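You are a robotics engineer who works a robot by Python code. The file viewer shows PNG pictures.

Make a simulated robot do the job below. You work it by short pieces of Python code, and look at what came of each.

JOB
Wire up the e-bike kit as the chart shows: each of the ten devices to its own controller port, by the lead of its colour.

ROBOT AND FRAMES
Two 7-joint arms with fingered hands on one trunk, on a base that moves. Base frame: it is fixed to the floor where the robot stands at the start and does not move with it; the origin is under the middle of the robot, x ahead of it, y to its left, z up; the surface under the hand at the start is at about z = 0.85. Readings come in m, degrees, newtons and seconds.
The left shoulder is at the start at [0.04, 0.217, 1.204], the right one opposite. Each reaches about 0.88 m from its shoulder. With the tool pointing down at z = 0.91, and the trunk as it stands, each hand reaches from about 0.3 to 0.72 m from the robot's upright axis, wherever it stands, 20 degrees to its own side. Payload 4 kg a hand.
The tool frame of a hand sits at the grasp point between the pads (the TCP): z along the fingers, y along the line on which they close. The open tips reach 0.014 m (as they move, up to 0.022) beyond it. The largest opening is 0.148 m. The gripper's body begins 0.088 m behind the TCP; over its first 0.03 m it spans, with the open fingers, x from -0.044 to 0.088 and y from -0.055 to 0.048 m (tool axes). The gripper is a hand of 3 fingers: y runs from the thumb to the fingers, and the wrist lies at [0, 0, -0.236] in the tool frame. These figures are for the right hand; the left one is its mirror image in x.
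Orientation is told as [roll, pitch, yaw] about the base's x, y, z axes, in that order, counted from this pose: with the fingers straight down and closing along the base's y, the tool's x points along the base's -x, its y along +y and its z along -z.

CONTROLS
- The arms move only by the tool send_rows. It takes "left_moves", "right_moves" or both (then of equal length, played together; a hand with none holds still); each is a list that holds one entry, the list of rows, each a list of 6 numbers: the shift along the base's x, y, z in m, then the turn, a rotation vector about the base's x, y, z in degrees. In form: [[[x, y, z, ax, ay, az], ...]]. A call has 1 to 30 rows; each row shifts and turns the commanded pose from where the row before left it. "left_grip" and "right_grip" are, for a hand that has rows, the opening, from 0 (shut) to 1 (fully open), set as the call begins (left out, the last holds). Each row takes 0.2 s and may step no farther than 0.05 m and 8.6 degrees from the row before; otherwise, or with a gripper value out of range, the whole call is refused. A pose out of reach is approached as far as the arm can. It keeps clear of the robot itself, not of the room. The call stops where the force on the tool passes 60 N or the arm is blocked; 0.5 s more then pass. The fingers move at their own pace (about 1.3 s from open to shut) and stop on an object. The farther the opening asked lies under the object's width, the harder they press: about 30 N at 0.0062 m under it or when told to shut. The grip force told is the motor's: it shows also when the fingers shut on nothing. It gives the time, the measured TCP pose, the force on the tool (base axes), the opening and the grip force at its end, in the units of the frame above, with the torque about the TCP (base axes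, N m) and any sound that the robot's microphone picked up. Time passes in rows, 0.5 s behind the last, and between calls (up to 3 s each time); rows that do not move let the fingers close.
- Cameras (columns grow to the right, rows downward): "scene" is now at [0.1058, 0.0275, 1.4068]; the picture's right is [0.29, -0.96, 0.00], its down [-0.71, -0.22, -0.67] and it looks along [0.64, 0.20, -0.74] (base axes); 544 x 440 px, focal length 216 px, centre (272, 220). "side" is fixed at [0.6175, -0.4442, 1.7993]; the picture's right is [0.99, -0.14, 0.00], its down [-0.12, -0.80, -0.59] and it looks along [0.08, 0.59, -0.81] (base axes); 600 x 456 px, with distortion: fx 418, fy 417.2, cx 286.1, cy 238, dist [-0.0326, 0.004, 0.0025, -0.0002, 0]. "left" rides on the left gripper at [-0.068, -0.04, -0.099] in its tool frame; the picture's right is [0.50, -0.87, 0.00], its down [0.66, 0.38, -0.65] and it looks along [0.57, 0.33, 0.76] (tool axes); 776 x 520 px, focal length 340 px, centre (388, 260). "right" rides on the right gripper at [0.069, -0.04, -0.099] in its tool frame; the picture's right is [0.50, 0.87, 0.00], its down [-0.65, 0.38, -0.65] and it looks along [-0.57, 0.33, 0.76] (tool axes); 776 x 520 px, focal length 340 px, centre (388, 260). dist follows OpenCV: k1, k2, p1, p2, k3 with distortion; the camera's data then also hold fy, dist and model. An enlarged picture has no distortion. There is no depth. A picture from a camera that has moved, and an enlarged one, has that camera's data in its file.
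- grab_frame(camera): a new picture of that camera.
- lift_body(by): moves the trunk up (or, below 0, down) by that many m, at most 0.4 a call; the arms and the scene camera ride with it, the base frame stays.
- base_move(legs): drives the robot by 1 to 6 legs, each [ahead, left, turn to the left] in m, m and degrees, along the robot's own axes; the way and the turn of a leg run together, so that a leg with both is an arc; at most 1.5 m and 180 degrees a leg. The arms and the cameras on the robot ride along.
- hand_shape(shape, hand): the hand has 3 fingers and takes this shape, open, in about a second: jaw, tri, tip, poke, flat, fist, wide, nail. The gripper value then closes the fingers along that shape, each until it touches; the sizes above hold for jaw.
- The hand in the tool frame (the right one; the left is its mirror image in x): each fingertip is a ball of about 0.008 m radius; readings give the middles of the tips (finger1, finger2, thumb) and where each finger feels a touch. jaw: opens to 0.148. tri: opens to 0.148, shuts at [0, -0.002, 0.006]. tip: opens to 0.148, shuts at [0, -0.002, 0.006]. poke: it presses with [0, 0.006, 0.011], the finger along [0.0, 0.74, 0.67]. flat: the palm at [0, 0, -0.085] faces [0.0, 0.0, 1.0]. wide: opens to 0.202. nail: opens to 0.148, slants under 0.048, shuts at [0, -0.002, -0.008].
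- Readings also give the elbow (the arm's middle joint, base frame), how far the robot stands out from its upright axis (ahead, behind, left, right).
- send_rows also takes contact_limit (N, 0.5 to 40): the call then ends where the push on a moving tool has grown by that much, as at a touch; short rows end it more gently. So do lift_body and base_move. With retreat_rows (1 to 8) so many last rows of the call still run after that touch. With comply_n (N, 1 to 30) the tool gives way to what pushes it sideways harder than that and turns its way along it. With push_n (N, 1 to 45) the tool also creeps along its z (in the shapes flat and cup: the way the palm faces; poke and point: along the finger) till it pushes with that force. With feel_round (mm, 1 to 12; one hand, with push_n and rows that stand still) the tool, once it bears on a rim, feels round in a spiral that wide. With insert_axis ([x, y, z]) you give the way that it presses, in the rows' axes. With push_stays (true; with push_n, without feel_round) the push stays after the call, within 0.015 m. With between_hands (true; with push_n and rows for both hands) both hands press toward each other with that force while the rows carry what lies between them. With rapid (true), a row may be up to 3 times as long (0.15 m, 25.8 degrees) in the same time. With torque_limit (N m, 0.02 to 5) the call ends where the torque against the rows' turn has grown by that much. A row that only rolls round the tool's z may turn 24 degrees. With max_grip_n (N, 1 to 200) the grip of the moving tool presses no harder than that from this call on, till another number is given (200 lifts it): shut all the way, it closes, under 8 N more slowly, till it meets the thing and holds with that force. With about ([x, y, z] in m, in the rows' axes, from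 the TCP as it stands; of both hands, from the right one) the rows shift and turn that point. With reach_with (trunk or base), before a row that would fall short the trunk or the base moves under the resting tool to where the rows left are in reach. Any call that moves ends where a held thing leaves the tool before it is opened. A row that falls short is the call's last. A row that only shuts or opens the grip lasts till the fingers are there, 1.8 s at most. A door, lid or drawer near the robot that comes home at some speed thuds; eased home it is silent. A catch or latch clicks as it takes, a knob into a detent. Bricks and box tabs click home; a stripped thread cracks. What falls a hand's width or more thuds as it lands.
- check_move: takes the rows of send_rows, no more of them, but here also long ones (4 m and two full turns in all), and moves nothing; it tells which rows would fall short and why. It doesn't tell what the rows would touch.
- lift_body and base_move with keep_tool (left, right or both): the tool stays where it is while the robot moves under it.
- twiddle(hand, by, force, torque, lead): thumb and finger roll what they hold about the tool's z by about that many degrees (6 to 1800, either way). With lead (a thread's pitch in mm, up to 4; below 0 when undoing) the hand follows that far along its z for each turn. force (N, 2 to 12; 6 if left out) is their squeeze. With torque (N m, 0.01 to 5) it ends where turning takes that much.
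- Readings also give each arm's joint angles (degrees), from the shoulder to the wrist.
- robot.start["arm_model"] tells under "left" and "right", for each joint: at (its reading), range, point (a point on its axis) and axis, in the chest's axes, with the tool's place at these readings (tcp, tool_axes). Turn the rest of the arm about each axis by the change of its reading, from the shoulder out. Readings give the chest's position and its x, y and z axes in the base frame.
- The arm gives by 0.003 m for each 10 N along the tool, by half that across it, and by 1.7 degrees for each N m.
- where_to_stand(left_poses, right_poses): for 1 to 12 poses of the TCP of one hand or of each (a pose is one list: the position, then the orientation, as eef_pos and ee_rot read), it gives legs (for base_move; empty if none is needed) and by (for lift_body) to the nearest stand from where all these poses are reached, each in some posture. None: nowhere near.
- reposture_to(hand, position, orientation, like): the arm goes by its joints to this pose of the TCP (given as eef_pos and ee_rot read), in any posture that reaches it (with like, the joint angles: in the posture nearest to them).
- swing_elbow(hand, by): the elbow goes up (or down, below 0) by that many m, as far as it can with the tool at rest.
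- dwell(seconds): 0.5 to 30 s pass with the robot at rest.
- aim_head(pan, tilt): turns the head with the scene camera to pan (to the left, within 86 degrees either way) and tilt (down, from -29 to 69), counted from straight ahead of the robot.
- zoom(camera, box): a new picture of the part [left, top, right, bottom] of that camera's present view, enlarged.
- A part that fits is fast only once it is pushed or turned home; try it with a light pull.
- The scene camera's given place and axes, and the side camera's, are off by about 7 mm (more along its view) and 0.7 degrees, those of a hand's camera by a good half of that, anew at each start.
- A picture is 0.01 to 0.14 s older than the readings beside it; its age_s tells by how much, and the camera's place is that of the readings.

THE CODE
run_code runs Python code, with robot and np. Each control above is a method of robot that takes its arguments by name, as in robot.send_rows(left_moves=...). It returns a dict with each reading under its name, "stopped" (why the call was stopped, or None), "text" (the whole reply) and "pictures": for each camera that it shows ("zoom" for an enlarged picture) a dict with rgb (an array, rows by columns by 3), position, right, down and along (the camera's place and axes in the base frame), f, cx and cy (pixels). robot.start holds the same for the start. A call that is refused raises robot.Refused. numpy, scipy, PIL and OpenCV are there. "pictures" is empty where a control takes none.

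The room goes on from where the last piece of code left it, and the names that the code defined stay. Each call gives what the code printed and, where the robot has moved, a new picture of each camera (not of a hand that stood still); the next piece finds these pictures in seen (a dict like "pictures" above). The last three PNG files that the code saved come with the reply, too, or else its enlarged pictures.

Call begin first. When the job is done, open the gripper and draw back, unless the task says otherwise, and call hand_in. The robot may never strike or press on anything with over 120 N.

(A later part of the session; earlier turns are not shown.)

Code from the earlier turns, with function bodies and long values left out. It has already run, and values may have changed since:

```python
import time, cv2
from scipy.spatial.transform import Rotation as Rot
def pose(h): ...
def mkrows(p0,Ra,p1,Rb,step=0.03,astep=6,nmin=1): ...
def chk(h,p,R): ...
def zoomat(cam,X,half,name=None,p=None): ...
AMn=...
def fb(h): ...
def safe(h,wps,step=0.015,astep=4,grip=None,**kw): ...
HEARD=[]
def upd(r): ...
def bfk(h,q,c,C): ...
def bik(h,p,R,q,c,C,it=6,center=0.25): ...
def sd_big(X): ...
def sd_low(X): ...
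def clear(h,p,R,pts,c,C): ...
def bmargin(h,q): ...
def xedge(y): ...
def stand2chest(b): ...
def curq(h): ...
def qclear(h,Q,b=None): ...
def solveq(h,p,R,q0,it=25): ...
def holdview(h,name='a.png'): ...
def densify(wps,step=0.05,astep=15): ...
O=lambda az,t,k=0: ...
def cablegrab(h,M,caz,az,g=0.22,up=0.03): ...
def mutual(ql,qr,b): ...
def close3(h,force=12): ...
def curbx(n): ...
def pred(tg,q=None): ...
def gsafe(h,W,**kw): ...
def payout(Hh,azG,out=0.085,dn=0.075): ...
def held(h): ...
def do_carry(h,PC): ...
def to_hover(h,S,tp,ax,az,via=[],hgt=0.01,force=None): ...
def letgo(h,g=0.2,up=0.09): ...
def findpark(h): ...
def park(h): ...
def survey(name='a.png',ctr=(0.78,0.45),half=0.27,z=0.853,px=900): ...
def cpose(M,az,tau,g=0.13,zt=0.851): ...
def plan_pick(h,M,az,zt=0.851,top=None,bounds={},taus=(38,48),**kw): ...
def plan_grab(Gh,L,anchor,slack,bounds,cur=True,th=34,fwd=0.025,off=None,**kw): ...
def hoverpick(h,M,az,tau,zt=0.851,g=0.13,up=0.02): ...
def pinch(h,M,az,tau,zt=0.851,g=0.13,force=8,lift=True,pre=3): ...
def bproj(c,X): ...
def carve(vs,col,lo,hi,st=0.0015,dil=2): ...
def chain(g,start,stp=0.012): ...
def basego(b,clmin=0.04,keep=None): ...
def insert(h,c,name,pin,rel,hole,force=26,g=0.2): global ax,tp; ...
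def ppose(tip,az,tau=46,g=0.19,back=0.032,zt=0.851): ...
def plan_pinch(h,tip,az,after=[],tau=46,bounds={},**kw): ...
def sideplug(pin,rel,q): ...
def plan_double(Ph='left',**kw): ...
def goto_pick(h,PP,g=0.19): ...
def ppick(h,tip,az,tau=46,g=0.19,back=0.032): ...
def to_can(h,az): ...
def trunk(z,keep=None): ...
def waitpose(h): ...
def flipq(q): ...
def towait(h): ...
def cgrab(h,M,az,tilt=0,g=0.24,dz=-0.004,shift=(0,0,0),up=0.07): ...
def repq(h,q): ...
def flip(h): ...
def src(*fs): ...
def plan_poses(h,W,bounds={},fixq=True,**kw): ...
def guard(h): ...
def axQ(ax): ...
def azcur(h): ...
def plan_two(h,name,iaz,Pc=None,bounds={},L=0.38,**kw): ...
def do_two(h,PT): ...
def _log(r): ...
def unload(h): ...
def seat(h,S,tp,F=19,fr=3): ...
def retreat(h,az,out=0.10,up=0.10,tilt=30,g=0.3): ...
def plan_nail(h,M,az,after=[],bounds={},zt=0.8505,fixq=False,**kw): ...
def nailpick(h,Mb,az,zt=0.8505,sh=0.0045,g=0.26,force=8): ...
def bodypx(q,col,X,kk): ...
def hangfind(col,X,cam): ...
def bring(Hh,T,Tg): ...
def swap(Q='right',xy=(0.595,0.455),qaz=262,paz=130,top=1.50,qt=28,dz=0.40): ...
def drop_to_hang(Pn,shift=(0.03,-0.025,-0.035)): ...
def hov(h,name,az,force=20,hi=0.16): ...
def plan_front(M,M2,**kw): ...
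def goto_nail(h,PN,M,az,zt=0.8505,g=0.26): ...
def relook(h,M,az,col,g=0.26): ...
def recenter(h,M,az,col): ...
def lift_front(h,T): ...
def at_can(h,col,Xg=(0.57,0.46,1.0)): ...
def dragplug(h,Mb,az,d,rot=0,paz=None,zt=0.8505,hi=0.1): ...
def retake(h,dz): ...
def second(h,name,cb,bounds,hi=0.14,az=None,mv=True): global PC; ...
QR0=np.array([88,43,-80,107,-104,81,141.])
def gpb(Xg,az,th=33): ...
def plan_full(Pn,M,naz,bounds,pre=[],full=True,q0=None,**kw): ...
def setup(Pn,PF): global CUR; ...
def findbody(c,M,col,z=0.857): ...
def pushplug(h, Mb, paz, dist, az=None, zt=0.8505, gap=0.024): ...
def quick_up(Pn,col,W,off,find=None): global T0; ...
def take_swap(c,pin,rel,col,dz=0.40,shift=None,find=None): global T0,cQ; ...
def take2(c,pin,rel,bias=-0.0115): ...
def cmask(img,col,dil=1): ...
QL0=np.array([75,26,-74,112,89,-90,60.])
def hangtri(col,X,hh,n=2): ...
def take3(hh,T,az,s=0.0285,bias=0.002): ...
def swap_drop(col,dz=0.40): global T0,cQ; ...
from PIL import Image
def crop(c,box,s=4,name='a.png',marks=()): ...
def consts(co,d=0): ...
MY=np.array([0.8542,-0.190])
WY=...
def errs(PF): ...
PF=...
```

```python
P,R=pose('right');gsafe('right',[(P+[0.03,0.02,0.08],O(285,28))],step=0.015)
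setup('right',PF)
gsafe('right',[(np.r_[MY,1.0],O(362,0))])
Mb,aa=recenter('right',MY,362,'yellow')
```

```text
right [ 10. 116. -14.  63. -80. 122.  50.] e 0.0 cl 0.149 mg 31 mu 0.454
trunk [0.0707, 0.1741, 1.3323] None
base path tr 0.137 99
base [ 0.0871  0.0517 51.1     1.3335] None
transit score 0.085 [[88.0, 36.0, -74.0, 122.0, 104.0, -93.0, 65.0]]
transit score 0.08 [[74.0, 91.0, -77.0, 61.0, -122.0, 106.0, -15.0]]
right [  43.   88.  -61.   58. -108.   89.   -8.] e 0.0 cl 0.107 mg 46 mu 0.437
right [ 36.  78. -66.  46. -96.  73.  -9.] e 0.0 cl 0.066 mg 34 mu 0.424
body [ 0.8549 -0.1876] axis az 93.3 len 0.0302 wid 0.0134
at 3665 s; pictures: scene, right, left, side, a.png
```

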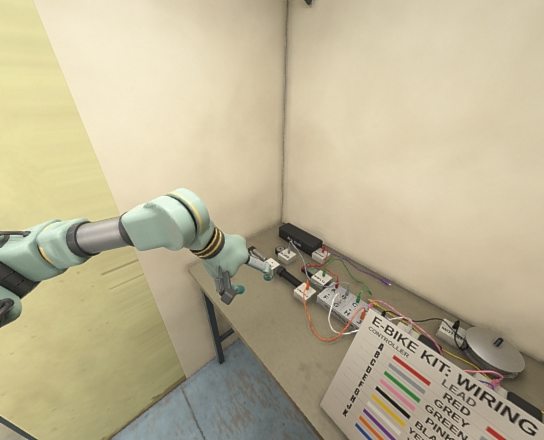

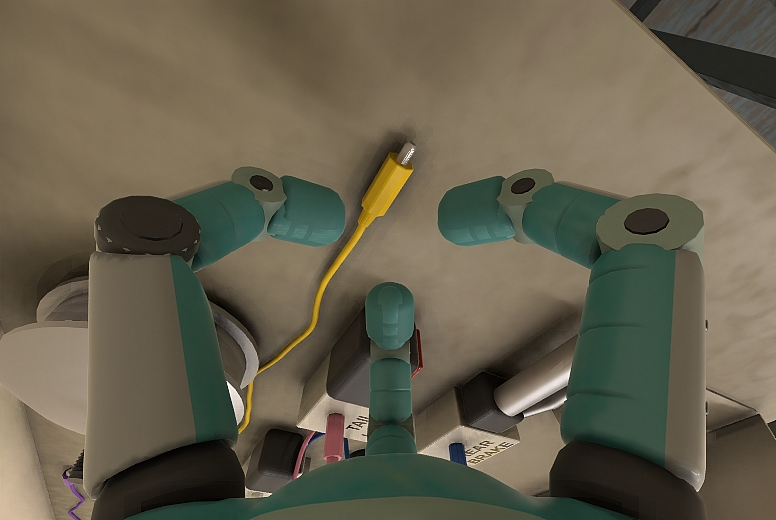

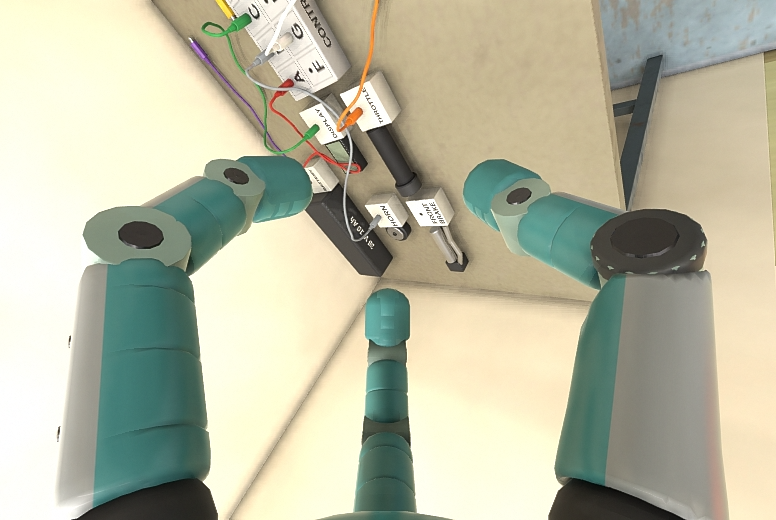

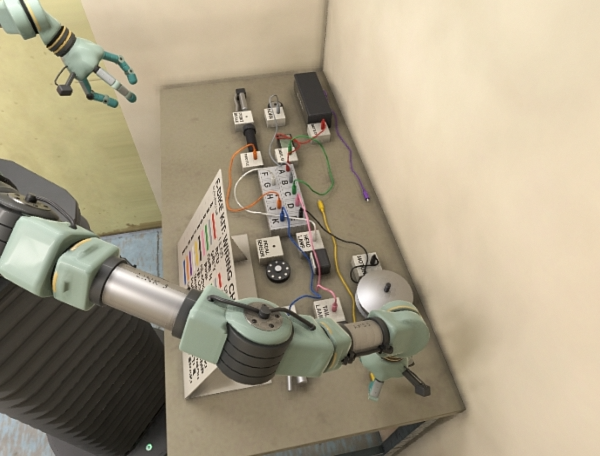

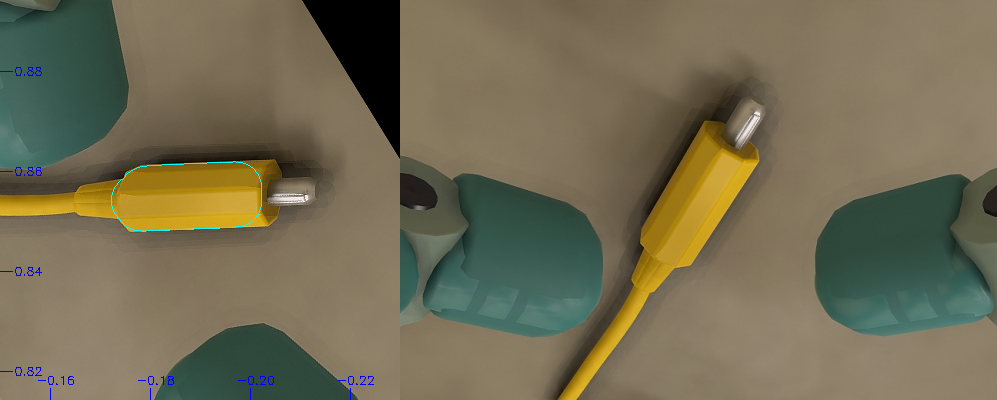

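```python
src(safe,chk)
H=CUR['H'];Wfull=[(np.r_[MY,1.0],O(355,3))]+WY+[(H+np.array([-0.01,-0.02,0.51]),O(CUR['paz'],38))]
pred({'right':Wfull})
print(curq('right'))
P,R=pose('right');rr=[]
for P1,R1 in Wfull: rr+=mkrows(P,R,P1,R1,0.08,15);P,R=P1,R1
print(len(rr),robot.check_move(right_moves=[rr[:30]])['text'])
```

```text
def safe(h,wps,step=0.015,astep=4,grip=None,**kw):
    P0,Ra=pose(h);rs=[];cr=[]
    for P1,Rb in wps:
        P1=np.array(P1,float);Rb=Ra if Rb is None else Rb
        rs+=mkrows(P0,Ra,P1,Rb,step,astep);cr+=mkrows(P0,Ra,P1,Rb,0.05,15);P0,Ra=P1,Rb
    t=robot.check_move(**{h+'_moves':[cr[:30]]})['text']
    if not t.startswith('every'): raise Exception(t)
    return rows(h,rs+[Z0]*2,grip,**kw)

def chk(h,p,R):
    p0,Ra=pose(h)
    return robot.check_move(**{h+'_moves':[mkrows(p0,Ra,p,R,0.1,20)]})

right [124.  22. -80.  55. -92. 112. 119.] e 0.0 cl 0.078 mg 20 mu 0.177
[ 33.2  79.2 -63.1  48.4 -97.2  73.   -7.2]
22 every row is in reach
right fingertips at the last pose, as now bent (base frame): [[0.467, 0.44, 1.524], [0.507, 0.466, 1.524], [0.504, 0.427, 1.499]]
at 3665 s; pictures: scene, side
```

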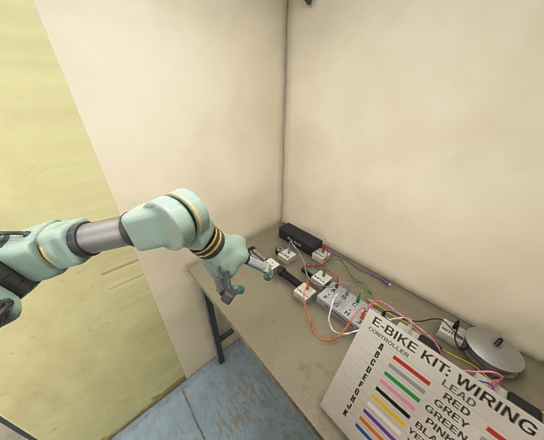

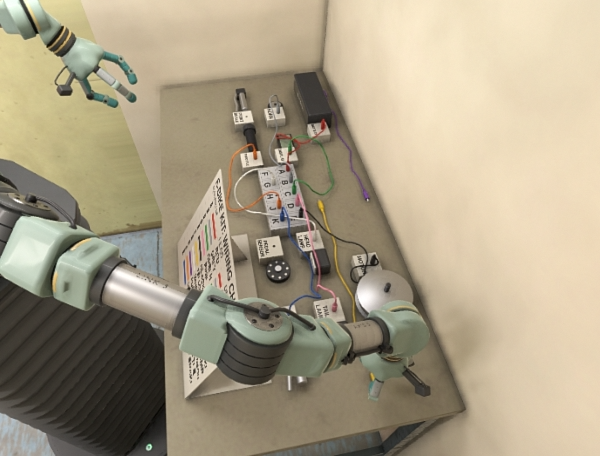

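```python
WY2=[(np.array([0.85,-0.245,0.98]),O(350,4)),(np.array([0.845,-0.235,1.14]),O(310,16)),(np.array([0.84,-0.2,1.22]),O(285,28))]
WY3=[(np.array([0.835,-0.10,1.35]),O(260,42))]+WY[2:]
pred({'right':WY2+WY3})
ok=nailpick('right',np.array([0.855,-0.190]),363,force=8);print(ok)
```

```text
right [ 122.   44.  -70.   76. -113.  111.  149.] e 0.0019 cl 0.078 mg -1 mu 0.319
right [ 34.  77. -64.  45. -96.  73. -10.] e 0.0 cl 0.059 mg 33 mu 0.423
right t 3669.5 pos [0.8508, -0.1911, 0.8524] rot [0.3, 0.2, 92.8] F [-0.9, -0.2, 0.1] gap 0.0384 gf 0.0 stop None
right t 3670.6 pos [0.8513, -0.1907, 0.8496] rot [0.4, 0.2, 92.8] F [0.8, 0.0, 2.1] gap 0.0384 gf 0.1 stop None
  gap 0.0162 gf 4.9 F [0.8, -0.1, 1.8] tips [[0.0096, 0.0076, -0.0091], [-0.0118, 0.0072, -0.0093], [-0.0006, -0.0179, -0.0079]] touch [[0.011, 0.0008, -0.0092], [-0.0109, 0.0011, -0.0091], [-0.0002, -0.0141, -0.0063]]
  gap 0.0128 gf 8.4 F [0.3, 0.4, -0.4] tips [[0.0077, 0.0074, -0.0108], [-0.0087, 0.0074, -0.0103], [-0.0008, -0.017, -0.0072]] touch [[0.0057, 0.0012, -0.0079], [-0.0058, 0.0004, -0.0075], [0.0003, -0.0121, -0.0063]]
True
at 3674 s; pictures: scene, right, side, a.png
```

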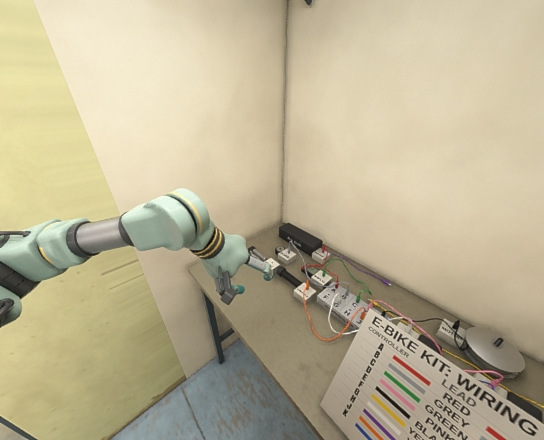

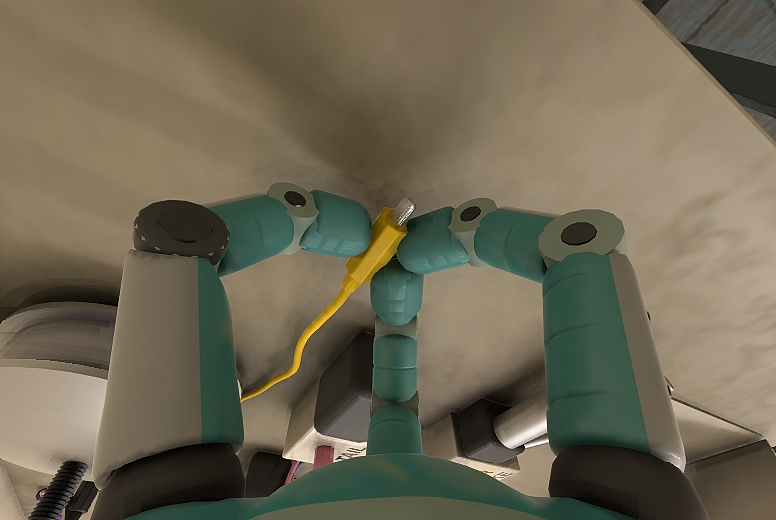

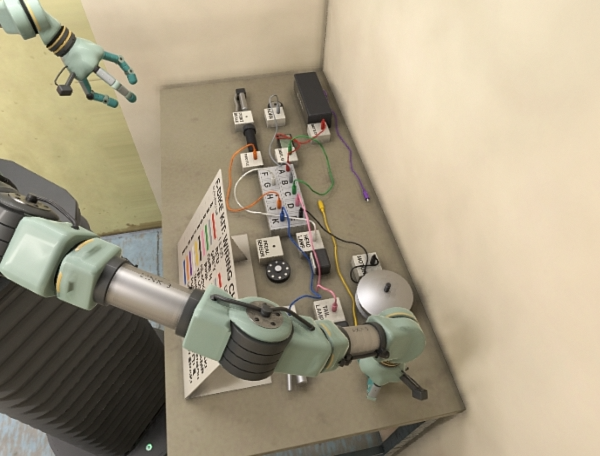

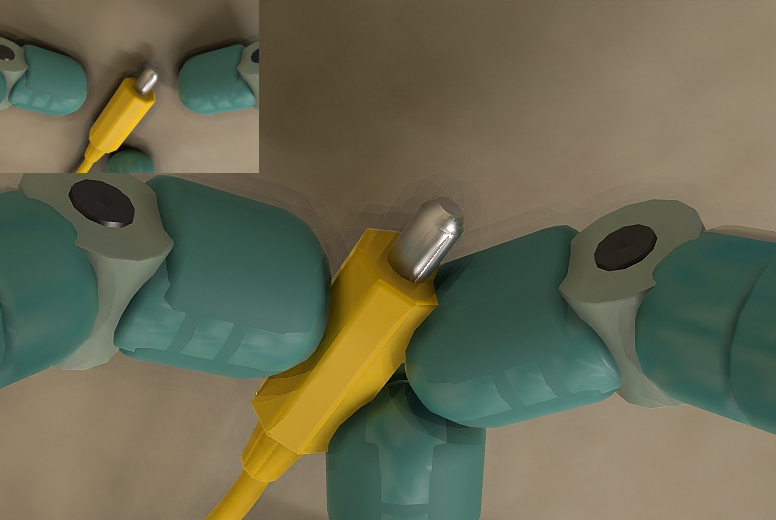

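```python
WY2=[(np.array([0.85,-0.24,0.97]),O(335,8)),(np.array([0.84,-0.22,1.12]),O(285,30)),(np.array([0.835,-0.17,1.24]),O(265,42))]
WY3=[(np.array([0.832,-0.09,1.36]),O(256,48))]+WY[2:]
pred({'right':WY2});pred({'right':WY2+WY3})
```

```text
right [  89.   98.  -67.   50. -105.  122.   63.] e 0.0063 cl 0.059 mg -5 mu 0.412
right [ 121.   44.  -70.   77. -113.  111.  149.] e 0.0063 cl 0.059 mg -5 mu 0.319
at 3674 s; pictures: none, as the robot has not moved
```

```python
def qtrack(a,W):
    q=curq(a)
    for Pi,Ri in densify([pose(a)]+[(np.array(P,float),R) for P,R in W])[1:]:
        q,e=solveq(a,Pi,Ri,q,8);print(Pi.round(3),q.round(0),round(e,4),round(bmargin(a,q[None])[0]))
qtrack('right',WY2);print(AMn['right']['rg'])
```

```text
[ 0.851 -0.207  0.905] [ 38.  77. -65.  38. -97.  81. -10.] 0.0 26
[ 0.85  -0.224  0.938] [ 43.  78. -68.  34. -99.  89.  -9.] 0.0 22
[ 0.85 -0.24  0.97] [  51.   78.  -72.   26. -103.   99.  -10.] 0.0 14
[ 0.847 -0.235  1.008] [  63.   74.  -78.   11. -107.  112.  -14.] 0.0015 -1
[ 0.845 -0.23   1.045] [  71.   76.  -82.    8. -110.  122.  -10.] 0.0053 -4
[ 0.842 -0.225  1.082] [  78.   77.  -82.    7. -115.  130.   -3.] 0.0063 -5
[ 0.84 -0.22  1.12] [  87.   82.  -86.   11. -115.  134.   10.] 0.0033 -1
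[ 0.838 -0.203  1.16 ] [  94.   90.  -83.   30. -114.  131.   30.] 0.0 18
[ 0.837 -0.187  1.2  ] [  92.   95.  -74.   41. -111.  128.   47.] 0.0 29
[ 0.835 -0.17   1.24 ] [  89.   98.  -67.   50. -105.  122.   63.] 0.0 38
[[ -66.  170.]
 [ -23.  147.]
 [-147.  147.]
 [   2.  144.]
 [-164.  164.]
 [-164.  164.]
 [-172.  172.]]
at 3674 s; pictures: none, as the robot has not moved
```

```python
WY2=[(np.array([0.85,-0.22,0.94]),O(352,2)),(np.array([0.84,-0.19,1.07]),O(315,14)),(np.array([0.834,-0.165,1.2]),O(275,35)),(np.array([0.833,-0.145,1.26]),O(266,41))]
qtrack('right',WY2)
gsafe('right',WY2,step=0.012,astep=4);fb('right');guard('right')
q=zoomat('side',np.array([0.84,0.15,0.87]),80,'a.png')
```

```text
[ 0.85  -0.205  0.906] [ 35.  79. -65.  44. -96.  77.  -9.] 0.0 32
[ 0.85 -0.22  0.94] [ 38.  83. -65.  45. -97.  81.  -6.] 0.0 33
[ 0.847 -0.21   0.983] [  45.   84.  -65.   45. -103.   93.    1.] 0.0 33
[ 0.843 -0.2    1.027] [  53.   85.  -65.   44. -110.  105.    7.] 0.0 32
[ 0.84 -0.19  1.07] [  63.   86.  -66.   42. -118.  117.   13.] 0.0 30
[ 0.838 -0.182  1.113] [  71.   87.  -66.   39. -119.  125.   19.] 0.0 27
[ 0.836 -0.173  1.157] [  74.   90.  -63.   41. -117.  129.   31.] 0.0 29
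[ 0.834 -0.165  1.2  ] [  73.   94.  -59.   46. -108.  126.   50.] 0.0 34
[ 0.833 -0.155  1.23 ] [  70.   97.  -53.   50. -103.  123.   59.] 0.0 38
[ 0.833 -0.145  1.26 ] [ 67.  99. -49.  54. -98. 119.  69.] 0.0 42
right [ 67.  99. -49.  54. -98. 119.  69.] e 0.0 cl 0.07 mg 27 mu 0.425
  gap 0.0127 gf 8.3 F [0.3, 0.3, -0.3] tips [[0.0077, 0.0074, -0.0108], [-0.0087, 0.0074, -0.0103], [-0.0008, -0.017, -0.0072]] touch [[0.0067, 0.0016, -0.0082], [-0.005, 0.0014, -0.0059], [0.0003, -0.0116, -0.0076]]
at 3683 s; pictures: scene, right, side, a.png
```

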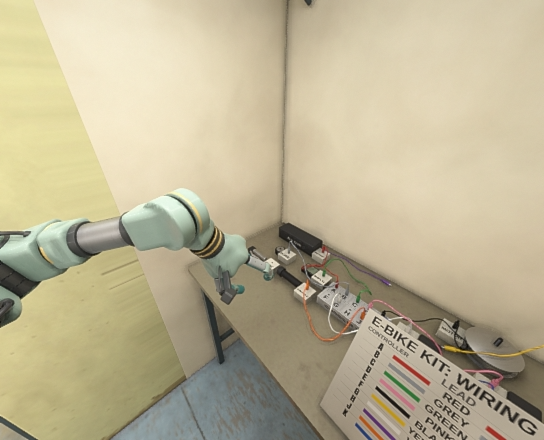

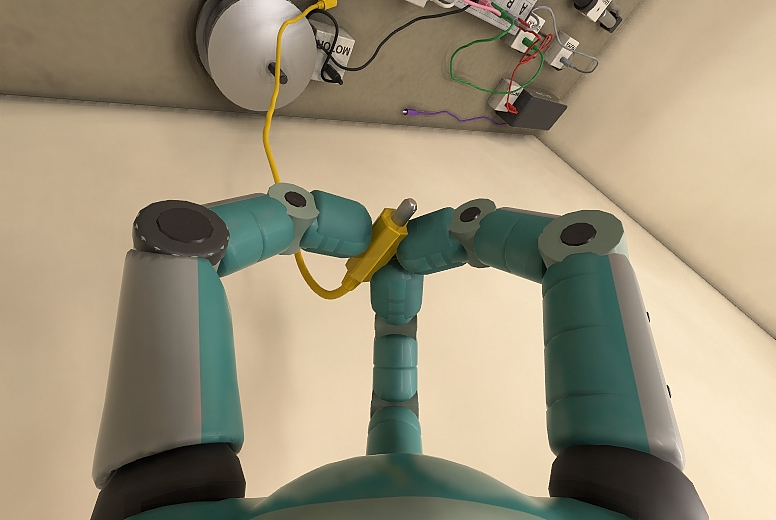

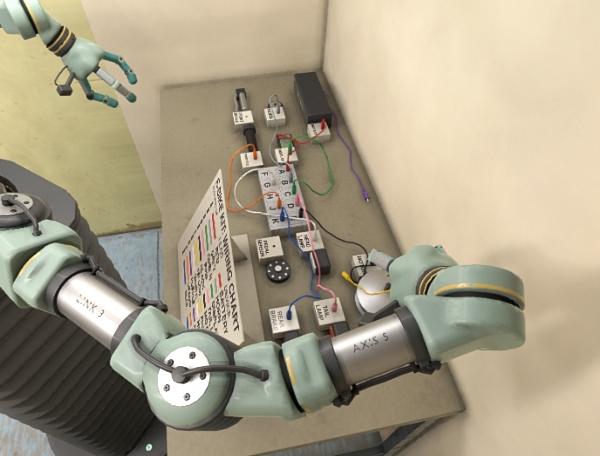

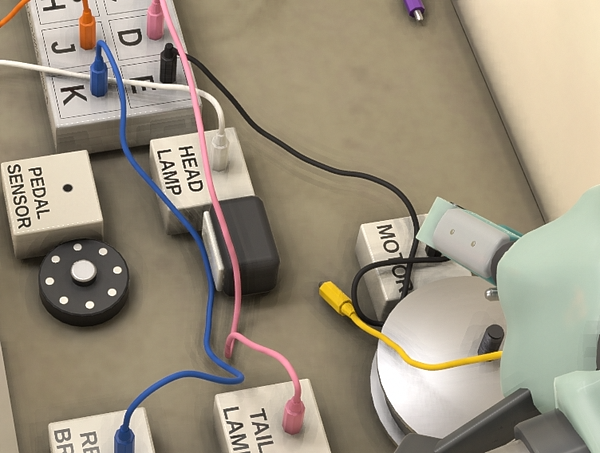

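```python
c=quick_up('right','yellow',WY3,(0.0,-0.02,0))
```

```text
right [-53. 146.  89.  57. -80. 105. 119.] e 0.1085 cl 0.153 mg 1 mu 0.25
   HEARD thud, thud
STOP stopped in row 21 (right hand): the held thing left the tool; the commanded pose is now the measured one
  gap 0.0002 gf 3.9 F [0.3, -0.3, -0.7] tips [[0.0058, 0.0037, -0.0072], [-0.0075, 0.0031, -0.007], [0.0, -0.0091, -0.0067]] touch None
Traceback (most recent call last):
  File "code334", line 1, in <module>
    c=quick_up('right','yellow',WY3,(0.0,-0.02,0))
  File "code283", line 4, in quick_up
    gsafe(Pn,W+[(H+np.array(off)+[0,0,0.51],O(CUR['paz'],38))],step=0.018,astep=5);fb(Pn);guard(Pn);upd(robot.dwell(seconds=1.0))
                                                                                          ~~~~~^^^^
  File "code216", line 3, in guard
    if not held(h): raise Exception('hold changed '+str(last['r'].get(h+'_touch')))
                    ^^^^^^^^^^^^^^^^^^^^^^^^^^^^^^^^^^^^^^^^^^^^^^^^^^^^^^^^^^^^^^^
Exception: hold changed None
at 3696 s; pictures: scene, right, side
```

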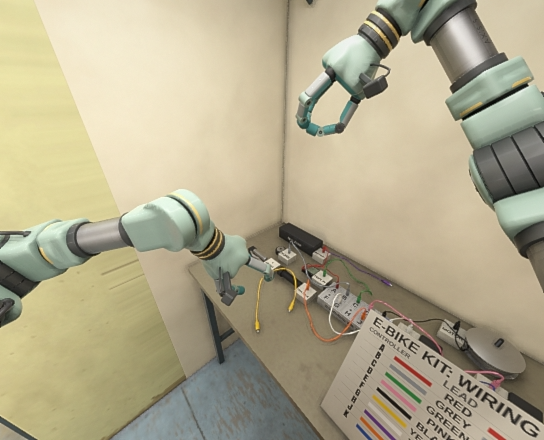

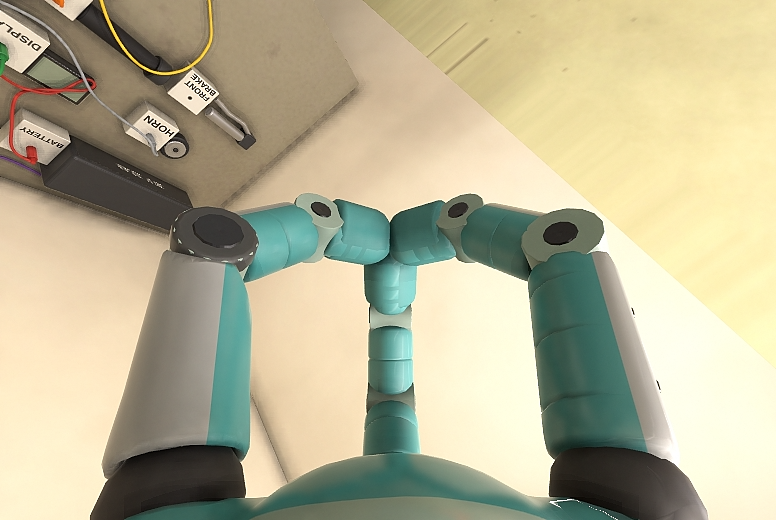

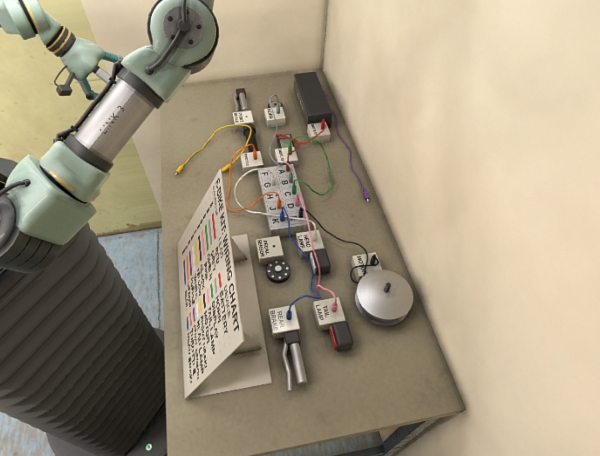

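```python
print(curq('right'),pose('right')[0],azcur('right'));print(HEARD[-4:])
q=survey('a.png',(0.58,0.55),0.22)
```

```text
[ 114.1   17.8  -52.7   54.1 -125.2  131.5  111.5] [0.5003 0.4515 1.5114] 303.5
[(3373.4, 'snap'), (3563.5, 'snap'), (3622.8, 'snap'), (3695.5, 'thud, thud')]
at 3696 s; pictures: a.png
```

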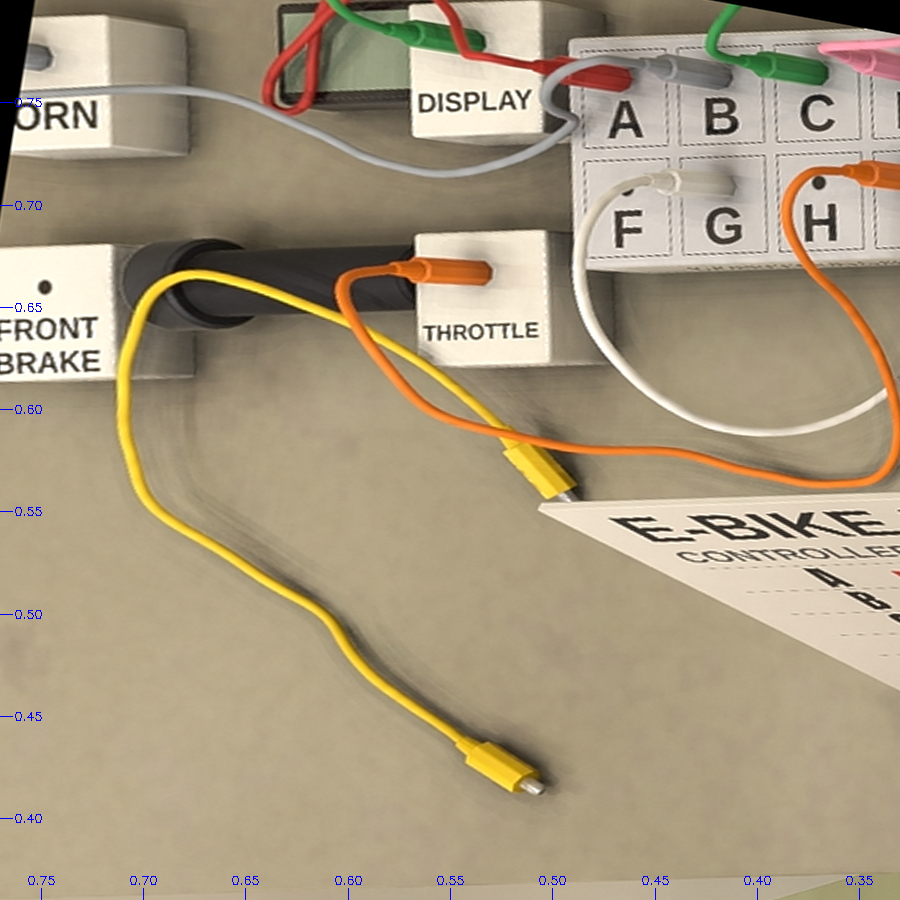

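```python
MY=np.array([0.425,0.526])
WY=[(np.array([0.47,0.55,1.15]),O(310,18)),(np.array([0.52,0.55,1.36]),O(290,32))]
PF=plan_full('right',MY,330,dict(hx=(0.48,0.56),hy=(0.48,0.56),qaz=(155,200),paz=(265,300),bh=(10,45),by=(0.15,0.4),hz=(0.99,1.0)),via=WY,q0={'left':QL0,'right':QR0})
errs(PF)
for s in PF['steps'][:2]: print({k:(np.round(v[0],3) if isinstance(v,tuple) else np.round(v,2 if k=='b' else 0)) for k,v in s.items()})
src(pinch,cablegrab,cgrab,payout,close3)
```

```text
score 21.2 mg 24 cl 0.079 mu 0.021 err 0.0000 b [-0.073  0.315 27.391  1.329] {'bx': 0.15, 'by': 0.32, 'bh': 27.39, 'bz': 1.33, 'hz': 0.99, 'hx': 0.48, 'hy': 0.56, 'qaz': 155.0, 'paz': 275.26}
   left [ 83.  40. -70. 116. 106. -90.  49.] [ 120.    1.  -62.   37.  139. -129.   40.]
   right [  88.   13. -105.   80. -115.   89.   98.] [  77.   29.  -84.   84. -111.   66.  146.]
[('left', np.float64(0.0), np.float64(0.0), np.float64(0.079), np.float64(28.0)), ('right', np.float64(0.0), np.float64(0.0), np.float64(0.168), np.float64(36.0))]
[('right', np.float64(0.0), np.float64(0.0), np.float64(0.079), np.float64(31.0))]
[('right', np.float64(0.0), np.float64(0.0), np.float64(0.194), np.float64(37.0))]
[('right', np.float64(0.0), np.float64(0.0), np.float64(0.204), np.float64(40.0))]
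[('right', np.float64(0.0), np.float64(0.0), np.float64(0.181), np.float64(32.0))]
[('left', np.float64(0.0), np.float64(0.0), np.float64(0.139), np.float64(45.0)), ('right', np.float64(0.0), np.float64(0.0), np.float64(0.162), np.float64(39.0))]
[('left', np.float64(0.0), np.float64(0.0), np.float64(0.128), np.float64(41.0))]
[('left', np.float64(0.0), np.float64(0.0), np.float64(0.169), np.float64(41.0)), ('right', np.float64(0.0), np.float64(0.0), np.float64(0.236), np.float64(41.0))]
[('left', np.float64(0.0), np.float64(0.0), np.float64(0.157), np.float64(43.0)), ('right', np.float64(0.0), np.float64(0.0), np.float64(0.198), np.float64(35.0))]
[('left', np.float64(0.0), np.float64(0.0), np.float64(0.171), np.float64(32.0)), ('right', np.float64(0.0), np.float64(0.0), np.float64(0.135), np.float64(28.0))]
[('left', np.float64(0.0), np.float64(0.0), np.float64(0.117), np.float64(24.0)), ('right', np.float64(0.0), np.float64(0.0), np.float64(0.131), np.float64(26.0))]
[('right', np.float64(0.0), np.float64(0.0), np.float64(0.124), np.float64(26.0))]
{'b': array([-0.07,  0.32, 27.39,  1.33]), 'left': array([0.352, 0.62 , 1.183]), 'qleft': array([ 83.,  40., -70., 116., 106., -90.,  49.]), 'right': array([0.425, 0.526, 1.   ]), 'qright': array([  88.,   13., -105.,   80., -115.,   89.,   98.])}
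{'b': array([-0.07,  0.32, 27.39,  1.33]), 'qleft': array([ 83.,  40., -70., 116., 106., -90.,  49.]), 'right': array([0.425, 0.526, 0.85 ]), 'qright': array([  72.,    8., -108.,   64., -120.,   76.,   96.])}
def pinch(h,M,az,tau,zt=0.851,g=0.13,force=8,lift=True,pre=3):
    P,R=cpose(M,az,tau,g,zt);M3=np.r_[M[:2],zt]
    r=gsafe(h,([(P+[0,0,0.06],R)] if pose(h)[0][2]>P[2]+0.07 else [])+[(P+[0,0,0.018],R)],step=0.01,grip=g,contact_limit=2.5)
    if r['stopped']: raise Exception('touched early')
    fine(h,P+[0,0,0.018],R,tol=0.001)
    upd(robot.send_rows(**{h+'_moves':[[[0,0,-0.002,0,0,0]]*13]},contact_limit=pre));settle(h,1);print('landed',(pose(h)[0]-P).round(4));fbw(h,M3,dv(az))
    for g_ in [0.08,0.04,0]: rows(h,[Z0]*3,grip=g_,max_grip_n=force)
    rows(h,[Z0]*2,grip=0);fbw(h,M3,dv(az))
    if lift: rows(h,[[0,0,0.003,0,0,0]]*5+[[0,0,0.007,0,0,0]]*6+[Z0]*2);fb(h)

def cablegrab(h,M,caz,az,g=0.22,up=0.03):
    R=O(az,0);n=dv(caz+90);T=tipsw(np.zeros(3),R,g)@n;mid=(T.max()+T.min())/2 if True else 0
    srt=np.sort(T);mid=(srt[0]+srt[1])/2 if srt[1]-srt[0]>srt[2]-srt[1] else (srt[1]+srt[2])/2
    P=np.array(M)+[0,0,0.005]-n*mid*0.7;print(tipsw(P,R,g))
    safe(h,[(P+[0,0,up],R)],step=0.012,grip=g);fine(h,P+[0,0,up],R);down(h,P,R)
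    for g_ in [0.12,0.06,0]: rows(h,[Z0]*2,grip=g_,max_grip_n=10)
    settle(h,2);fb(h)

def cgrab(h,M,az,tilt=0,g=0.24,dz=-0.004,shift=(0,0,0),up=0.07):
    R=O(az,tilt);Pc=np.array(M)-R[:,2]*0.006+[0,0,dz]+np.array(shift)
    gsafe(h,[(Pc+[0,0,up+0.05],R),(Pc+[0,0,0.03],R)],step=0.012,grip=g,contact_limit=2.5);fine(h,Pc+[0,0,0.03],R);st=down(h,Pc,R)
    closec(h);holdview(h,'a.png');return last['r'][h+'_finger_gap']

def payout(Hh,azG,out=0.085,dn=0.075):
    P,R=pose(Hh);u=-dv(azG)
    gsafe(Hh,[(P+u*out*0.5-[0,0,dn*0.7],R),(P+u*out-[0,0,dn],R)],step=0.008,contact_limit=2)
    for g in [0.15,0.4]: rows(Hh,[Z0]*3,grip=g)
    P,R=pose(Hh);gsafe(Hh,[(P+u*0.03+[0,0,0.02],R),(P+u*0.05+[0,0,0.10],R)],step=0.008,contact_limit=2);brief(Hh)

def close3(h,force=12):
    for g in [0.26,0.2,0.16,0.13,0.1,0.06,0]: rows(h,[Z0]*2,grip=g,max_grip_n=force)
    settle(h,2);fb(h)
at 3696 s; pictures: none, as the robot has not moved
```

```python
PF=plan_full('right',MY,330,dict(hx=(0.50,0.54),hy=(0.50,0.54),qaz=(155,170),paz=(265,285),bh=(10,35),by=(0.2,0.36),hz=(0.99,1.0)),via=WY,q0={'left':QL0,'right':QR0})
s=PF['steps'];x=PF['x'];b=s[0]['b']
WL=(np.array([0.36,0.73,1.22]),s[0]['left'][1])
c_,C_=stand2chest(b[None]);ql,e,_=bik('left',WL[0][None],WL[1][None],s[0]['qleft'][None],c_,C_,it=25)
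print(ql,e,qclear('left',ql,b)[0],bmargin('left',ql),[mutual(ql,s[i]['qright'][None],b[None]) for i in range(5)])
```

```text
score 4.0 mg 24 cl 0.071 mu -0.006 err 0.0000 b [-0.067  0.336 23.058  1.328] {'bx': 0.14, 'by': 0.34, 'bh': 23.06, 'bz': 1.33, 'hz': 0.99, 'hx': 0.5, 'hy': 0.54, 'qaz': 155.0, 'paz': 271.12}
   left [ 84.  39. -71. 119. 103. -92.  58.] [ 121.    2.  -65.   41.  140. -127.   45.]
   right [  88.   11. -106.   81. -115.   88.   97.] [  77.   29.  -84.   85. -111.   66.  147.]
[[ 86.7193  52.9428 -68.7564 107.6406 116.8024 -90.1033  33.4418]] [0.] [0.0309] [36.3594] [array([0.1017]), array([0.151]), array([0.1]), array([0.1587]), array([0.2079])]
at 3696 s; pictures: none, as the robot has not moved
```

```python
def resolve(PF,b):
    c_,C_=stand2chest(np.array(b)[None]);q={a:PF['steps'][0]['q'+a] for a in ['left','right']}
    for s in PF['steps']:
        s['b']=np.array(b)
        for a in ['left','right']:
            if a in s: q[a]=bik(a,s[a][0][None],s[a][1][None],s['q'+a][None],c_,C_,it=25)[0][0]
            s['q'+a]=q[a]
        print([(round(float(qclear(a,q[a][None],s['b'])[0][0]),3),round(float(bmargin(a,q[a][None])[0]))) for a in q],mutual(q['left'][None],q['right'][None],s['b'][None]).round(3))
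WN=s[0]['left'];s[0]['left']=(np.array([0.35,0.71,1.22]),WN[1]);PF['x']['qaz']=160
resolve(PF,(-0.06,0.29,21,1.333))
```

```text
[(0.066, 35), (0.173, 23)] [0.088]
[(0.066, 35), (0.078, 17)] [0.139]
[(0.066, 35), (0.175, 24)] [0.088]
[(0.066, 35), (0.176, 26)] [0.15]
[(0.066, 35), (0.145, 8)] [0.204]
[(0.151, 41), (0.132, 28)] [0.2]
[(0.156, 49), (0.132, 28)] [0.218]
[(0.179, 50), (0.209, 40)] [0.135]
[(0.165, 47), (0.187, 33)] [0.178]
[(0.193, 32), (0.119, 27)] [0.209]
[(0.141, 23), (0.122, 27)] [0.197]
[(0.141, 23), (0.118, 28)] [0.194]
at 3696 s; pictures: none, as the robot has not moved
```

```python
WY=[(np.array([0.46,0.53,1.15]),O(305,20)),(np.array([0.49,0.51,1.36]),O(280,36))]
s[3]['right'],s[4]['right']=WY
resolve(PF,(-0.045,0.29,24,1.333))
P,R=pose('left');print(P)
gsafe('left',[(P+[-0.03,0.0,0.03],R)])
setup('right',PF)
gsafe('right',[(np.r_[MY,1.0],O(330,0))])
Mb,aa=recenter('right',MY,330,'yellow')
```

```text
[(0.067, 34), (0.165, 27)] [0.088]
[(0.067, 34), (0.079, 22)] [0.139]
[(0.067, 34), (0.182, 28)] [0.088]
[(0.067, 34), (0.199, 38)] [0.162]
[(0.067, 34), (0.204, 40)] [0.206]
[(0.151, 41), (0.149, 39)] [0.2]
[(0.145, 47), (0.149, 39)] [0.218]
[(0.178, 48), (0.223, 34)] [0.135]
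[(0.163, 46), (0.187, 28)] [0.178]
[(0.188, 31), (0.119, 25)] [0.209]
[(0.138, 22), (0.097, 26)] [0.197]
[(0.138, 22), (0.094, 26)] [0.194]
[0.3606 0.4576 1.2028]
left [ 95.  41. -76. 125. 110. -90.  65.] e 0.0 cl 0.151 mg 19 mu 0.199
base path tr 0.09 99
base [-0.0449  0.2913 24.      1.3299] None
transit score 0.065 [[86.0, 58.0, -69.0, 110.0, 119.0, -89.0, 29.0]]
transit score 0.049 [[98.0, 13.0, -83.0, 63.0, -121.0, 112.0, 104.0], [97.0, 5.0, -104.0, 78.0, -109.0, 94.0, 97.0]]
right [  88.    5. -106.   76. -114.   89.   99.] e 0.0 cl 0.163 mg 28 mu 0.086
right [  77.    2. -108.   67. -119.   81.   99.] e 0.0 cl 0.124 mg 25 mu 0.092
body [0.4227 0.5388] axis az 60.5 len 0.0304 wid 0.0135
at 3717 s; pictures: scene, right, left, side, a.png
```

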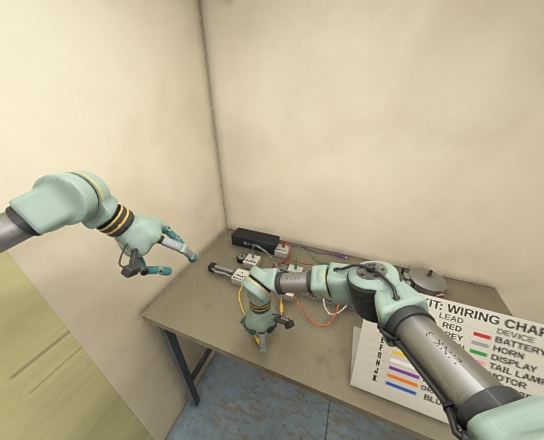

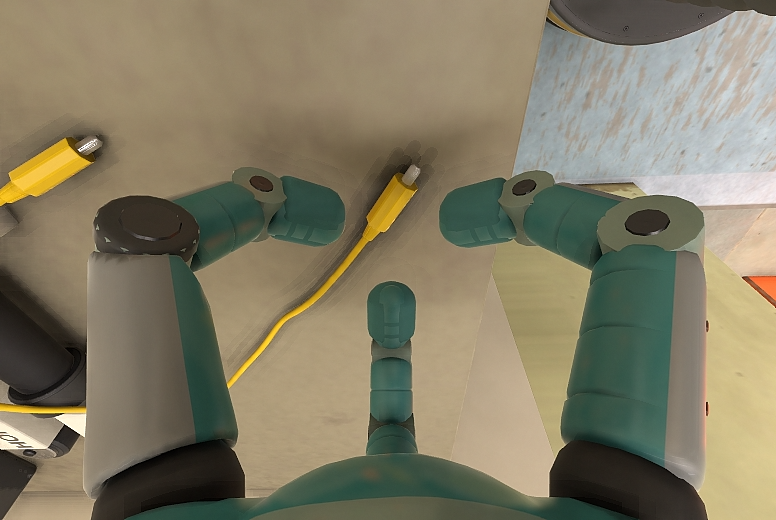

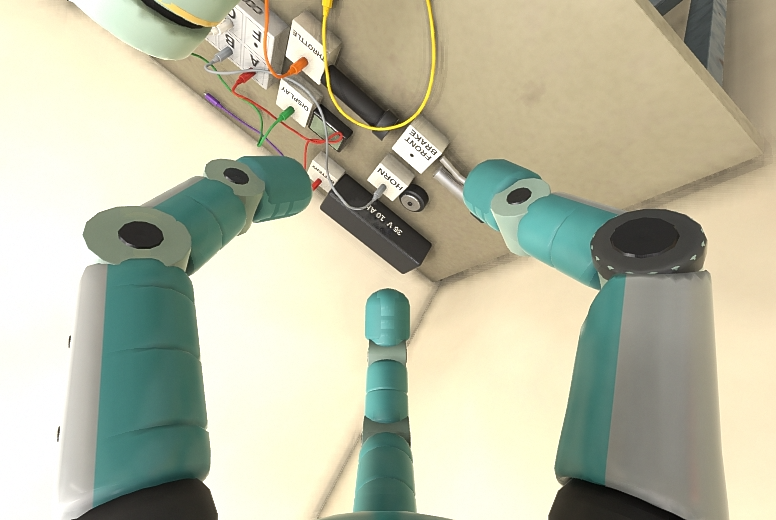

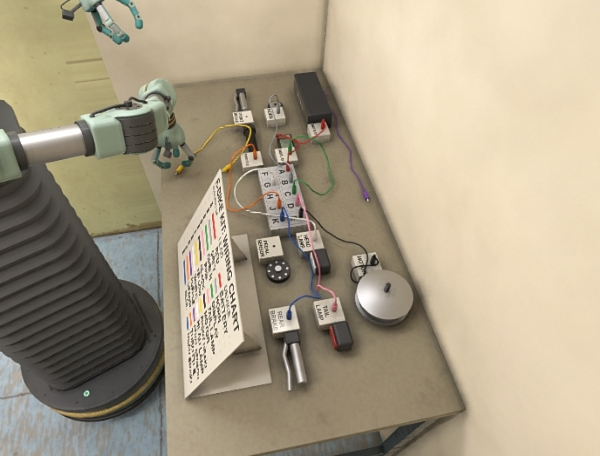

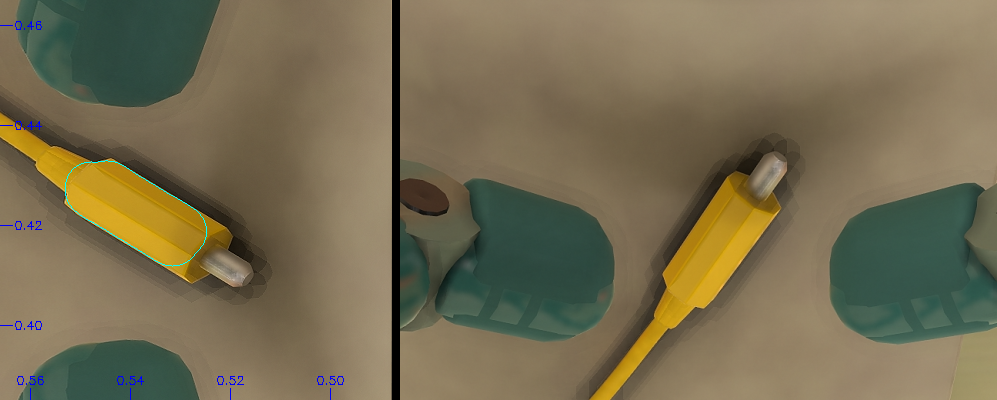

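```python
def ypos(c,col='yellow'):
    m=cmask(c['rgb'],col,0);m[480:]=0;v,u=np.nonzero(m);k=v<np.percentile(v,1)+0
    return (round(u.mean(),1),round(v.mean(),1),int(v.min()),len(u))
def watch(h,n,dt,ims,col='yellow'):
    for i in range(n):
        r=upd(robot.dwell(seconds=dt));c=holdview(h,None);ims.append(c['rgb'][120:520,180:580]);T=r.get(h+'_touch')
        print(r['time_s'],'gap',r[h+'_finger_gap'],'gf',r[h+'_gripper_force'],'tz',[t[2] for t in r[h+'_fingertips']],'touch',T,ypos(c,col) if T else None)
        if not T: break
def sheet2(ims,name='a.png',w=4):
    ims=[cv2.resize(i,(300,300),interpolation=cv2.INTER_AREA) for i in ims];ims+=[ims[0]*0]*(-len(ims)%w)
    Image.fromarray(np.vstack([np.hstack(ims[i:i+w]) for i in range(0,len(ims),w)])).save(name)
ok=nailpick('right',Mb,330.5,force=5);ims=[]
watch('right',6,5,ims);sheet2(ims,'b.png',3)
```

```text
right [  76.   -1. -108.   62. -118.   81.   97.] e 0.0 cl 0.116 mg 22 mu 0.106
right t 3723.3 pos [0.4191, 0.5412, 0.8513] rot [0.0, -0.2, 60.6] F [0.3, 0.1, -0.2] gap 0.0376 gf 0.0 stop None
right t 3724.5 pos [0.4174, 0.5409, 0.8493] rot [0.0, -0.2, 60.6] F [-1.1, -0.4, 4.4] gap 0.0381 gf 0.1 stop None
  gap 0.0166 gf 5.3 F [0.7, -1.0, 2.1] tips [[0.0113, 0.0069, -0.0105], [-0.0119, 0.0083, -0.0083], [0.0002, -0.0167, -0.009]] touch [[0.0101, 0.0, -0.0079], [-0.008, 0.0028, -0.0075], [0.0007, -0.013, -0.0041]]
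  gap 0.0156 gf 3.5 F [-0.7, -0.2, -0.8] tips [[0.0125, 0.0072, -0.0084], [-0.0114, 0.0074, -0.0096], [0.0004, -0.0169, -0.0074]] touch [[0.011, -0.0004, -0.0083], [-0.0079, 0.0021, -0.0079], [0.0007, -0.0113, -0.0075]]
3733.2 gap 0.0156 gf 3.2 tz [-0.0084, -0.0096, -0.0074] touch [[0.01, 0.0, -0.0081], [-0.0075, 0.0025, -0.0077], [0.001, -0.0112, -0.0073]] (np.float64(367.6), np.float64(323.7), 180, 22534)
3738.2 gap 0.0156 gf 3.8 tz [-0.0084, -0.0096, -0.0074] touch [[0.011, -0.0003, -0.0075], [-0.0083, 0.0018, -0.0077], [0.0009, -0.0115, -0.008]] (np.float64(366.6), np.float64(326.2), 180, 21325)
3743.2 gap 0.0156 gf 4.0 tz [-0.0084, -0.0096, -0.0074] touch [[0.0107, -0.0001, -0.0081], [-0.008, 0.0016, -0.008], [0.0013, -0.0113, -0.0081]] (np.float64(365.5), np.float64(327.9), 180, 20126)
3748.2 gap 0.0156 gf 3.9 tz [-0.0084, -0.0096, -0.0074] touch [[0.0104, 0.0004, -0.008], [-0.0079, 0.0019, -0.0077], [0.0006, -0.0112, -0.0079]] (np.float64(365.4), np.float64(328.3), 180, 19841)
3753.2 gap 0.0156 gf 3.5 tz [-0.0084, -0.0096, -0.0074] touch [[0.0103, -0.0002, -0.008], [-0.0084, 0.0025, -0.0077], [0.0013, -0.0111, -0.0081]] (np.float64(365.6), np.float64(327.7), 180, 20329)
3758.2 gap 0.0156 gf 3.8 tz [-0.0084, -0.0096, -0.0074] touch [[0.0107, -0.0004, -0.0084], [-0.0083, 0.0023, -0.0082], [0.0011, -0.0114, -0.008]] (np.float64(365.9), np.float64(327.0), 180, 20832)
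at 3758 s; pictures: scene, right, side, a.png, b.png
```

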